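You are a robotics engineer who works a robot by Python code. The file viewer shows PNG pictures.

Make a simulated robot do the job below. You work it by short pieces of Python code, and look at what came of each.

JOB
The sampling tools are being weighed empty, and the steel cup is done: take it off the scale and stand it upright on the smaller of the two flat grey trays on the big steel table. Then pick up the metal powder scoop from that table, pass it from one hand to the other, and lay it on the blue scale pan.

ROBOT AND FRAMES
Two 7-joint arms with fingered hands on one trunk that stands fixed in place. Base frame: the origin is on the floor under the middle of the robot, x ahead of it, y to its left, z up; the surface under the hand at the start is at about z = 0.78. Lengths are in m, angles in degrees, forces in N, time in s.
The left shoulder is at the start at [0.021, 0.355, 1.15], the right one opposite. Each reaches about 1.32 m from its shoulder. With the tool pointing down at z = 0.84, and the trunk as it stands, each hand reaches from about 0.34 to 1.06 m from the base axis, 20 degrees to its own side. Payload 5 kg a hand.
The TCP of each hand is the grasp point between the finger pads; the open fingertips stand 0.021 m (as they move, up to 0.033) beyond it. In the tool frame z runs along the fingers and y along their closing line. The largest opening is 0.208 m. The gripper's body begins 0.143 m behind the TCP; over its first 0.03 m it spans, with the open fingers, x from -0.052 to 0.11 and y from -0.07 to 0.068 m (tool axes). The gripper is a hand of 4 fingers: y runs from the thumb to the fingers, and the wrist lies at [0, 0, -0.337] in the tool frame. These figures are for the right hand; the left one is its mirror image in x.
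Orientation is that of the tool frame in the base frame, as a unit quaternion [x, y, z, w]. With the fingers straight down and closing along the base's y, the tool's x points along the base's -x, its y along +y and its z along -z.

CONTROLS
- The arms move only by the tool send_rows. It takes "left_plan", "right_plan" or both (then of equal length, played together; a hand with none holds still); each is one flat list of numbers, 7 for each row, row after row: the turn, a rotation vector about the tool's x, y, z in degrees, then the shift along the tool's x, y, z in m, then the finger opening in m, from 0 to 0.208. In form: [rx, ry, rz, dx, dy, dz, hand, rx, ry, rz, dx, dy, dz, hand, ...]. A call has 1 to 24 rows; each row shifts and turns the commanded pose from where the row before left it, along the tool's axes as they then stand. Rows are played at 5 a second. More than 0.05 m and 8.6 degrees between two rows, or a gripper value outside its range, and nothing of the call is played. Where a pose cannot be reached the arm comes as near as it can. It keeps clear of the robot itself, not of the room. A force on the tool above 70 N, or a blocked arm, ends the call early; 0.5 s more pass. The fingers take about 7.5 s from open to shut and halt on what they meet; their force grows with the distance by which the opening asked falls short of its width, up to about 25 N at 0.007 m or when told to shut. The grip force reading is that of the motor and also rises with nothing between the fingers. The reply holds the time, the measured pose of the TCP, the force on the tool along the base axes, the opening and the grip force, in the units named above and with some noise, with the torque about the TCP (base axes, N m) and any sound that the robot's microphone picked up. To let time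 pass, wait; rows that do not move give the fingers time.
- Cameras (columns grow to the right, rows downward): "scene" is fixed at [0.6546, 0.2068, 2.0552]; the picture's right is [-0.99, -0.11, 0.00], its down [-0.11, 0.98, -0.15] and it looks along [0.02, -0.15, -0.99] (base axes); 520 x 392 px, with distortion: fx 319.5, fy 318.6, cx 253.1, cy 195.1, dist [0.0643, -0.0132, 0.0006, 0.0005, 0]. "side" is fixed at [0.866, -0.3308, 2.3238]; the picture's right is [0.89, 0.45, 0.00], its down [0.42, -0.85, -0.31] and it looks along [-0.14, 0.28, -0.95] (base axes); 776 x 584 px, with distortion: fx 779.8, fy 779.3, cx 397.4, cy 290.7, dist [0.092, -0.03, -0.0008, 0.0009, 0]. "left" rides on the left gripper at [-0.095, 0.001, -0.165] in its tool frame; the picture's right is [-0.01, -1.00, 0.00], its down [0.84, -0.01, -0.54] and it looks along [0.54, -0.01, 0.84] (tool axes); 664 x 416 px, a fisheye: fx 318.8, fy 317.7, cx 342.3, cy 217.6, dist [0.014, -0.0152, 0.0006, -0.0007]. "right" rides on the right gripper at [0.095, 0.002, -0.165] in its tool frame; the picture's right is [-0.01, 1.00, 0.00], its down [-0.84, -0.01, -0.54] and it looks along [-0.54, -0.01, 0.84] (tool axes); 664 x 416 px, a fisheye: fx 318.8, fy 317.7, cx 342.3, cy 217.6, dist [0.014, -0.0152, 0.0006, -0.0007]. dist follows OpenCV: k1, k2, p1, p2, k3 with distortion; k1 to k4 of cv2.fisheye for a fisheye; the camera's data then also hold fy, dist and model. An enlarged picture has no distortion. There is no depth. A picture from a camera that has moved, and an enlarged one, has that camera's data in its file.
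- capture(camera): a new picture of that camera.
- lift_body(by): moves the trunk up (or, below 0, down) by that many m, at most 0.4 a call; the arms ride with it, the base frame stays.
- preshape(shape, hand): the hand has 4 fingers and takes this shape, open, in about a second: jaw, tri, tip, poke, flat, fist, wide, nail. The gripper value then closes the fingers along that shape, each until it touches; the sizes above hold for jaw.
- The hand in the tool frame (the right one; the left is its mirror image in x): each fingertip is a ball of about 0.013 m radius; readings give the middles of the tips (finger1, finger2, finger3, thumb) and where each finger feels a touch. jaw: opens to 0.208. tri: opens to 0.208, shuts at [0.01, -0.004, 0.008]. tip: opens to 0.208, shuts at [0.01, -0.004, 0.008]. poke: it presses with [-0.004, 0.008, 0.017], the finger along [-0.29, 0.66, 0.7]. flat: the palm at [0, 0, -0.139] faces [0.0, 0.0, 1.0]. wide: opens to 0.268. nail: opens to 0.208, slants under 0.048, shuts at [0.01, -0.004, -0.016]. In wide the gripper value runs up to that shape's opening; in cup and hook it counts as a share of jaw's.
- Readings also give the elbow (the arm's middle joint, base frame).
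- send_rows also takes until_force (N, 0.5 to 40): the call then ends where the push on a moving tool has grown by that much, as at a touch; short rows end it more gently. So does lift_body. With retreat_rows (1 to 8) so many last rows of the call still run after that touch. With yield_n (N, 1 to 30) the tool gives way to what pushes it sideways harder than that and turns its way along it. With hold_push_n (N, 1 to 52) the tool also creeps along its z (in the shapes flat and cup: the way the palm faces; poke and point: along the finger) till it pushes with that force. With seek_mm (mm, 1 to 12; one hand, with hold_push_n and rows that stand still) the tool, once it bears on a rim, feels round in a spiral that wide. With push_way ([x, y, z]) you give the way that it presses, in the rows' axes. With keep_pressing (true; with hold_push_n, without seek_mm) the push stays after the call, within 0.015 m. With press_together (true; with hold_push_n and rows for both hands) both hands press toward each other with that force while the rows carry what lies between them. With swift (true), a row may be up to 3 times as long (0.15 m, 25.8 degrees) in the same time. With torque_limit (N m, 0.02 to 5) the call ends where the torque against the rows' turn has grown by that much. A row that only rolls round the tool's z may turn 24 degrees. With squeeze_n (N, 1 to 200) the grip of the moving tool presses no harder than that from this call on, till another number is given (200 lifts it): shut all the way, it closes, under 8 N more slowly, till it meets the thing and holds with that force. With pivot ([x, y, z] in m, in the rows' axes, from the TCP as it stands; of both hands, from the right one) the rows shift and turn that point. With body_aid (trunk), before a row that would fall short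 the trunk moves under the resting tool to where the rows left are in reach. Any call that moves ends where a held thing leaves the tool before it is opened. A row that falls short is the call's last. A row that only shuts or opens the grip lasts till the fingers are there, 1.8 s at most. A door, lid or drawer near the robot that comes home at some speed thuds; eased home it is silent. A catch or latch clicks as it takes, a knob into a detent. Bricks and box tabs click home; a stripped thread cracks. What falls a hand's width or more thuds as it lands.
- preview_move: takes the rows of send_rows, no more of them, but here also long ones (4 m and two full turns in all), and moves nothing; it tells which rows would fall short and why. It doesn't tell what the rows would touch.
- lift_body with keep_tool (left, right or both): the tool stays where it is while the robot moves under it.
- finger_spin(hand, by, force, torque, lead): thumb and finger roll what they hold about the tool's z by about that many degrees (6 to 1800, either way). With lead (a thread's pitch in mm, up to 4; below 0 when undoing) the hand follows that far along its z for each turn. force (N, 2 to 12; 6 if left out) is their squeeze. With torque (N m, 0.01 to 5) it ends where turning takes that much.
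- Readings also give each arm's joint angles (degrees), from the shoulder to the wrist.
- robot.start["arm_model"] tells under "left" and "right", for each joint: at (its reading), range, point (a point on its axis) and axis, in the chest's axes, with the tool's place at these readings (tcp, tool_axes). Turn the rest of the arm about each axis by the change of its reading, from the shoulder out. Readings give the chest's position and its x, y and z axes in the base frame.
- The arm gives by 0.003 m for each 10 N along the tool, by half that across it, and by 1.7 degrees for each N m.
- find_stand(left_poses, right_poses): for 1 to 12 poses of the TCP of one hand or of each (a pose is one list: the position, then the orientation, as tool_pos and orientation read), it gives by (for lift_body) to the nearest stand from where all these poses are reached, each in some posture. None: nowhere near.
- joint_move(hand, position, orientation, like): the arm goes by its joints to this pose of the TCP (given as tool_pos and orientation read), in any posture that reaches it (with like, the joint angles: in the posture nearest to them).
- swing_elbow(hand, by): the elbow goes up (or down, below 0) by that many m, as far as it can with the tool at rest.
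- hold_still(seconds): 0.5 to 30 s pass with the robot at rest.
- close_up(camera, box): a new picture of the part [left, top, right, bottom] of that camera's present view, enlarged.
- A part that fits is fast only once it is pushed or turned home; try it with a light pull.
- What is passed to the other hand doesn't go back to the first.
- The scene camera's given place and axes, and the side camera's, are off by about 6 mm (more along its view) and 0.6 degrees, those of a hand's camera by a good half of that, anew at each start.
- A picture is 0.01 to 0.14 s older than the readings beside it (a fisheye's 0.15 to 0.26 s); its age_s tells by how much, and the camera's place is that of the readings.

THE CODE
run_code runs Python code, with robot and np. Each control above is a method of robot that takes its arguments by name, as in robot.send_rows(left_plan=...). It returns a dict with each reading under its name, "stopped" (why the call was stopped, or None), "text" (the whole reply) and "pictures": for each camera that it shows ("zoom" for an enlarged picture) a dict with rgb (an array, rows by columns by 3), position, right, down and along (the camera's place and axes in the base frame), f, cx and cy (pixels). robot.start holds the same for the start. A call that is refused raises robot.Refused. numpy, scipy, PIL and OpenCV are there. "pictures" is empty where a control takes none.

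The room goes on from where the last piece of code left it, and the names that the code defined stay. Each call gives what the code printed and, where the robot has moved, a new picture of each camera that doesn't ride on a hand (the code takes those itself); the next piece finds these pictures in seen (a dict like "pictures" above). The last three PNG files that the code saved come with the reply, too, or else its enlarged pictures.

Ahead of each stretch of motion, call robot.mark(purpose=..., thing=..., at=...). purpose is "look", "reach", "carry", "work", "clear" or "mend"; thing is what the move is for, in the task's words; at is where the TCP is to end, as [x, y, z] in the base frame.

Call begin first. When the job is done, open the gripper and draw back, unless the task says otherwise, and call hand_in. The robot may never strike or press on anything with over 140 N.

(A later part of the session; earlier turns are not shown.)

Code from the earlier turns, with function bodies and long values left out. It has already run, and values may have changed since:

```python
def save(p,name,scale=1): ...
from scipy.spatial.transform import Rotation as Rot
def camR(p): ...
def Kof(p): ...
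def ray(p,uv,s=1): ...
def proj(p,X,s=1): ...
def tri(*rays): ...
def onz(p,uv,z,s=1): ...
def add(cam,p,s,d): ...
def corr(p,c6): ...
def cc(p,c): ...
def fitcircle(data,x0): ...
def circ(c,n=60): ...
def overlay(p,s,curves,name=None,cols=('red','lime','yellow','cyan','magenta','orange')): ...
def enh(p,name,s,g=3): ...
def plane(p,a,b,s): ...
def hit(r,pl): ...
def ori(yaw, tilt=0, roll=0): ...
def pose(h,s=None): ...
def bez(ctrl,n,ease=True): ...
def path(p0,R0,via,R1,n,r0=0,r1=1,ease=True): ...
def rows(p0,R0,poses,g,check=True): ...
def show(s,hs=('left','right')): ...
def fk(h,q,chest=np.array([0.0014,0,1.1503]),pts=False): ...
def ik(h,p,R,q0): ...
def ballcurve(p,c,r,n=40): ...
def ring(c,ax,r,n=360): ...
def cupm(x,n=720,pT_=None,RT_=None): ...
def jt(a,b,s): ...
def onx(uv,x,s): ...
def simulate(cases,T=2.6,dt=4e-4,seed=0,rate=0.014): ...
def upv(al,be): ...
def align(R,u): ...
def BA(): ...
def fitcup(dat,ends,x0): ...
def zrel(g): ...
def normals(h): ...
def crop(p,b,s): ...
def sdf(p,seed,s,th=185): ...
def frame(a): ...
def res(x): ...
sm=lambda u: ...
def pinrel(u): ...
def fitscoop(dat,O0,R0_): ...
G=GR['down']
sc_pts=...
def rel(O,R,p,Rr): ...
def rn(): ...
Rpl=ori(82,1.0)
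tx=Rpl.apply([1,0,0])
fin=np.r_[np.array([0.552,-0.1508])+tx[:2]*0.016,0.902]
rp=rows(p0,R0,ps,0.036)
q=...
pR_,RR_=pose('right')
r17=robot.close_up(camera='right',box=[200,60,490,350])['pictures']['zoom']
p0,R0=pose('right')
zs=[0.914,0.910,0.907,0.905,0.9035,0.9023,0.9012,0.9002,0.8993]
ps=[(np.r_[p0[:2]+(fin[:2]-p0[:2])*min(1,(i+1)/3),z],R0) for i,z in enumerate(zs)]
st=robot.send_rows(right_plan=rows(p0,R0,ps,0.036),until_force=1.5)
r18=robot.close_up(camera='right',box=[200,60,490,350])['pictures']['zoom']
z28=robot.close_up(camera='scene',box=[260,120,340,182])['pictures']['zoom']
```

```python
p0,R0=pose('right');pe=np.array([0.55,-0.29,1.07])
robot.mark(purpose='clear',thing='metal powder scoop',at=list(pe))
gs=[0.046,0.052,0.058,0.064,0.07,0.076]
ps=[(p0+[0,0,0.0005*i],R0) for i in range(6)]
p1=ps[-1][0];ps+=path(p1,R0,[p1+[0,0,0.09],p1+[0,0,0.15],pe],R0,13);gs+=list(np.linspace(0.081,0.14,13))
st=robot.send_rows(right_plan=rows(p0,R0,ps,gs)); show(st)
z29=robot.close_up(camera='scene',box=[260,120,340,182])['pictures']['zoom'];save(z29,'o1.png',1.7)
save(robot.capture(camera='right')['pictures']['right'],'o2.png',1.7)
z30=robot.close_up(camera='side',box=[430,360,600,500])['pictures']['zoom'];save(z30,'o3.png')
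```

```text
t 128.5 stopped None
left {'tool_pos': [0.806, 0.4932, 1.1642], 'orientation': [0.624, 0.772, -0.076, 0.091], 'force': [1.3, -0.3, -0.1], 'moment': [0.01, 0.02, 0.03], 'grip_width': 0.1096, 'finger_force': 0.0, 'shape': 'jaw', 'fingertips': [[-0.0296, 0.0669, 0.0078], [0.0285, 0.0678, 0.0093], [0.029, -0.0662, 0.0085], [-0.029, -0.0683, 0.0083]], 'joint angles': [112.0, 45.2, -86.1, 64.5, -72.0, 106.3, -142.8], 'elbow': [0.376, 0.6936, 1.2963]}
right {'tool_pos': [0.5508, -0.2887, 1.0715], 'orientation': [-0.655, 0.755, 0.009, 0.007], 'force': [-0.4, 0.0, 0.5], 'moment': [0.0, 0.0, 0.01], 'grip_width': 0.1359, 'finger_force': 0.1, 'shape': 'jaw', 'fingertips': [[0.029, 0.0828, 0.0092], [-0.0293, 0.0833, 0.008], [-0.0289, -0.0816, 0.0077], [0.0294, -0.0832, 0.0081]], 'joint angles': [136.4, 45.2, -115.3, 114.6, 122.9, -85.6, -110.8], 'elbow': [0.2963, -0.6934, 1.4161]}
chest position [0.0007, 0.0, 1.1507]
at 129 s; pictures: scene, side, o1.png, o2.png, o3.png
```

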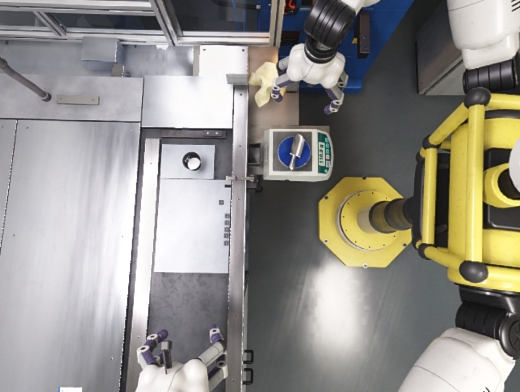

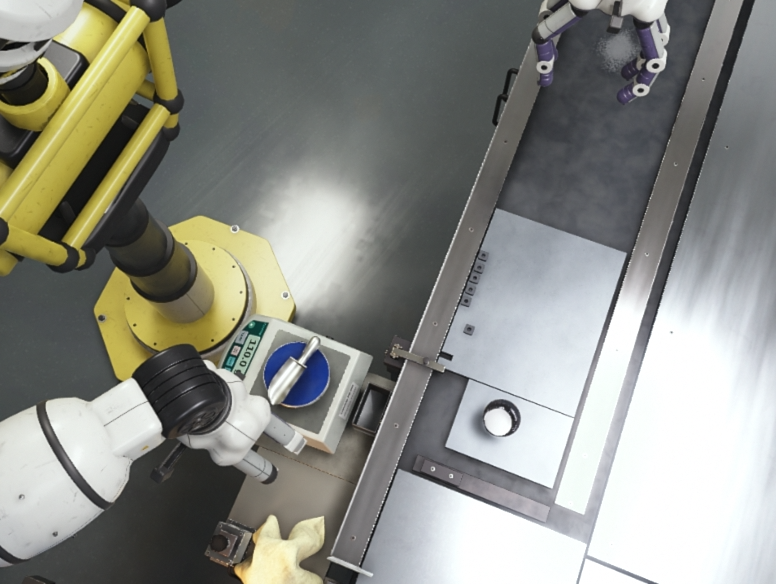

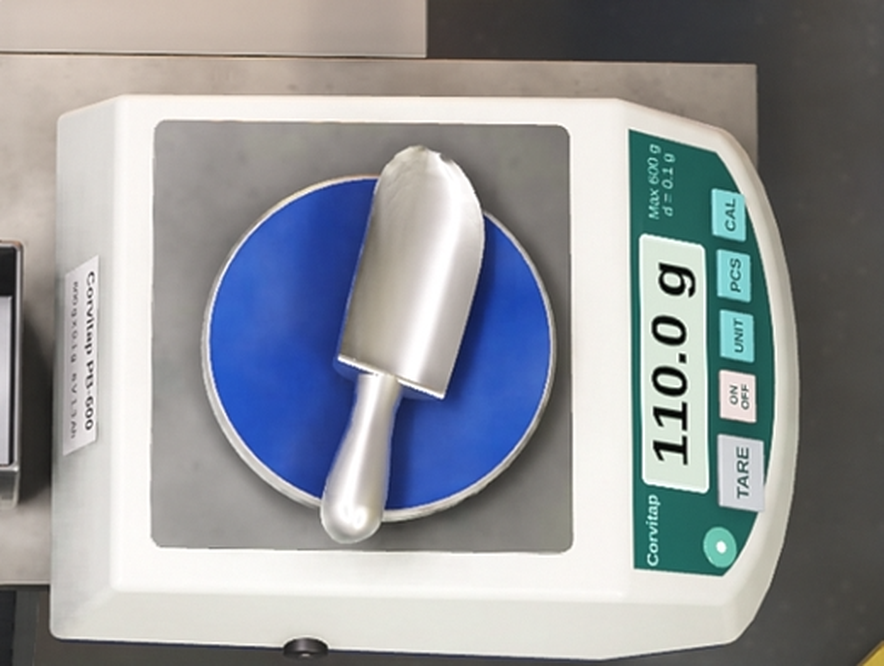

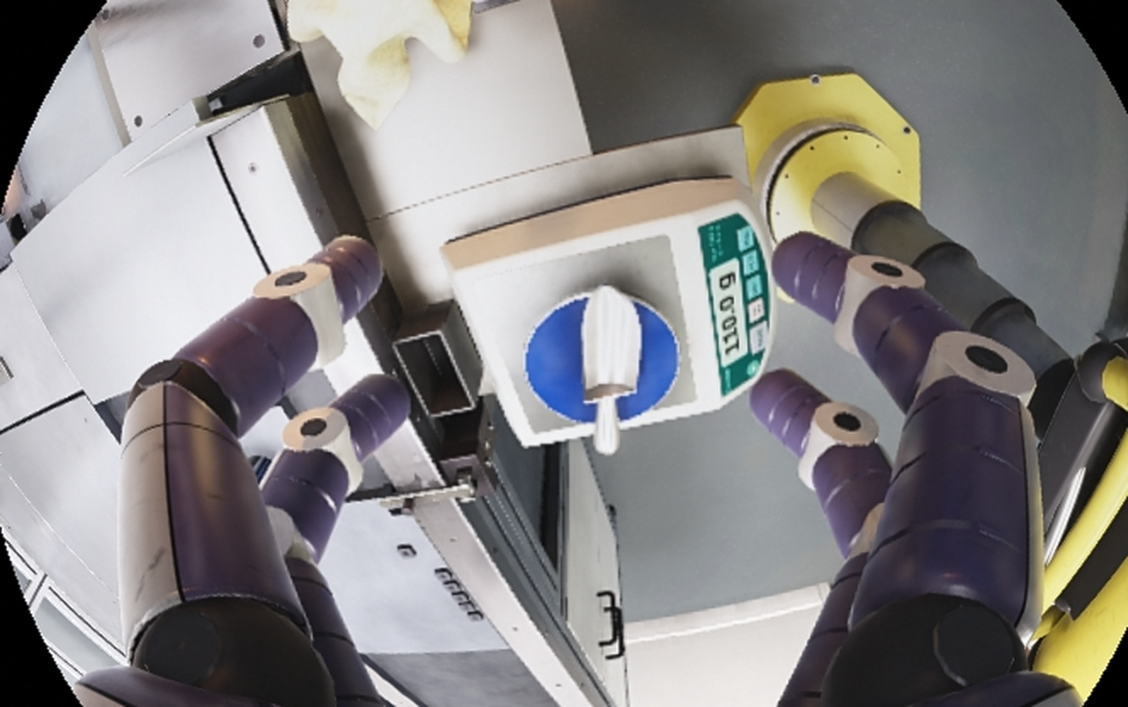

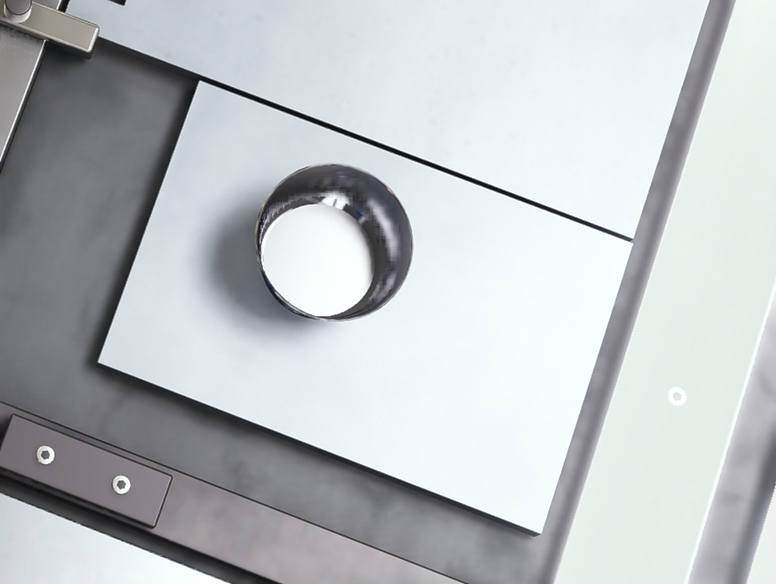

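Request:
hand_in()

```text
Handed in.
```

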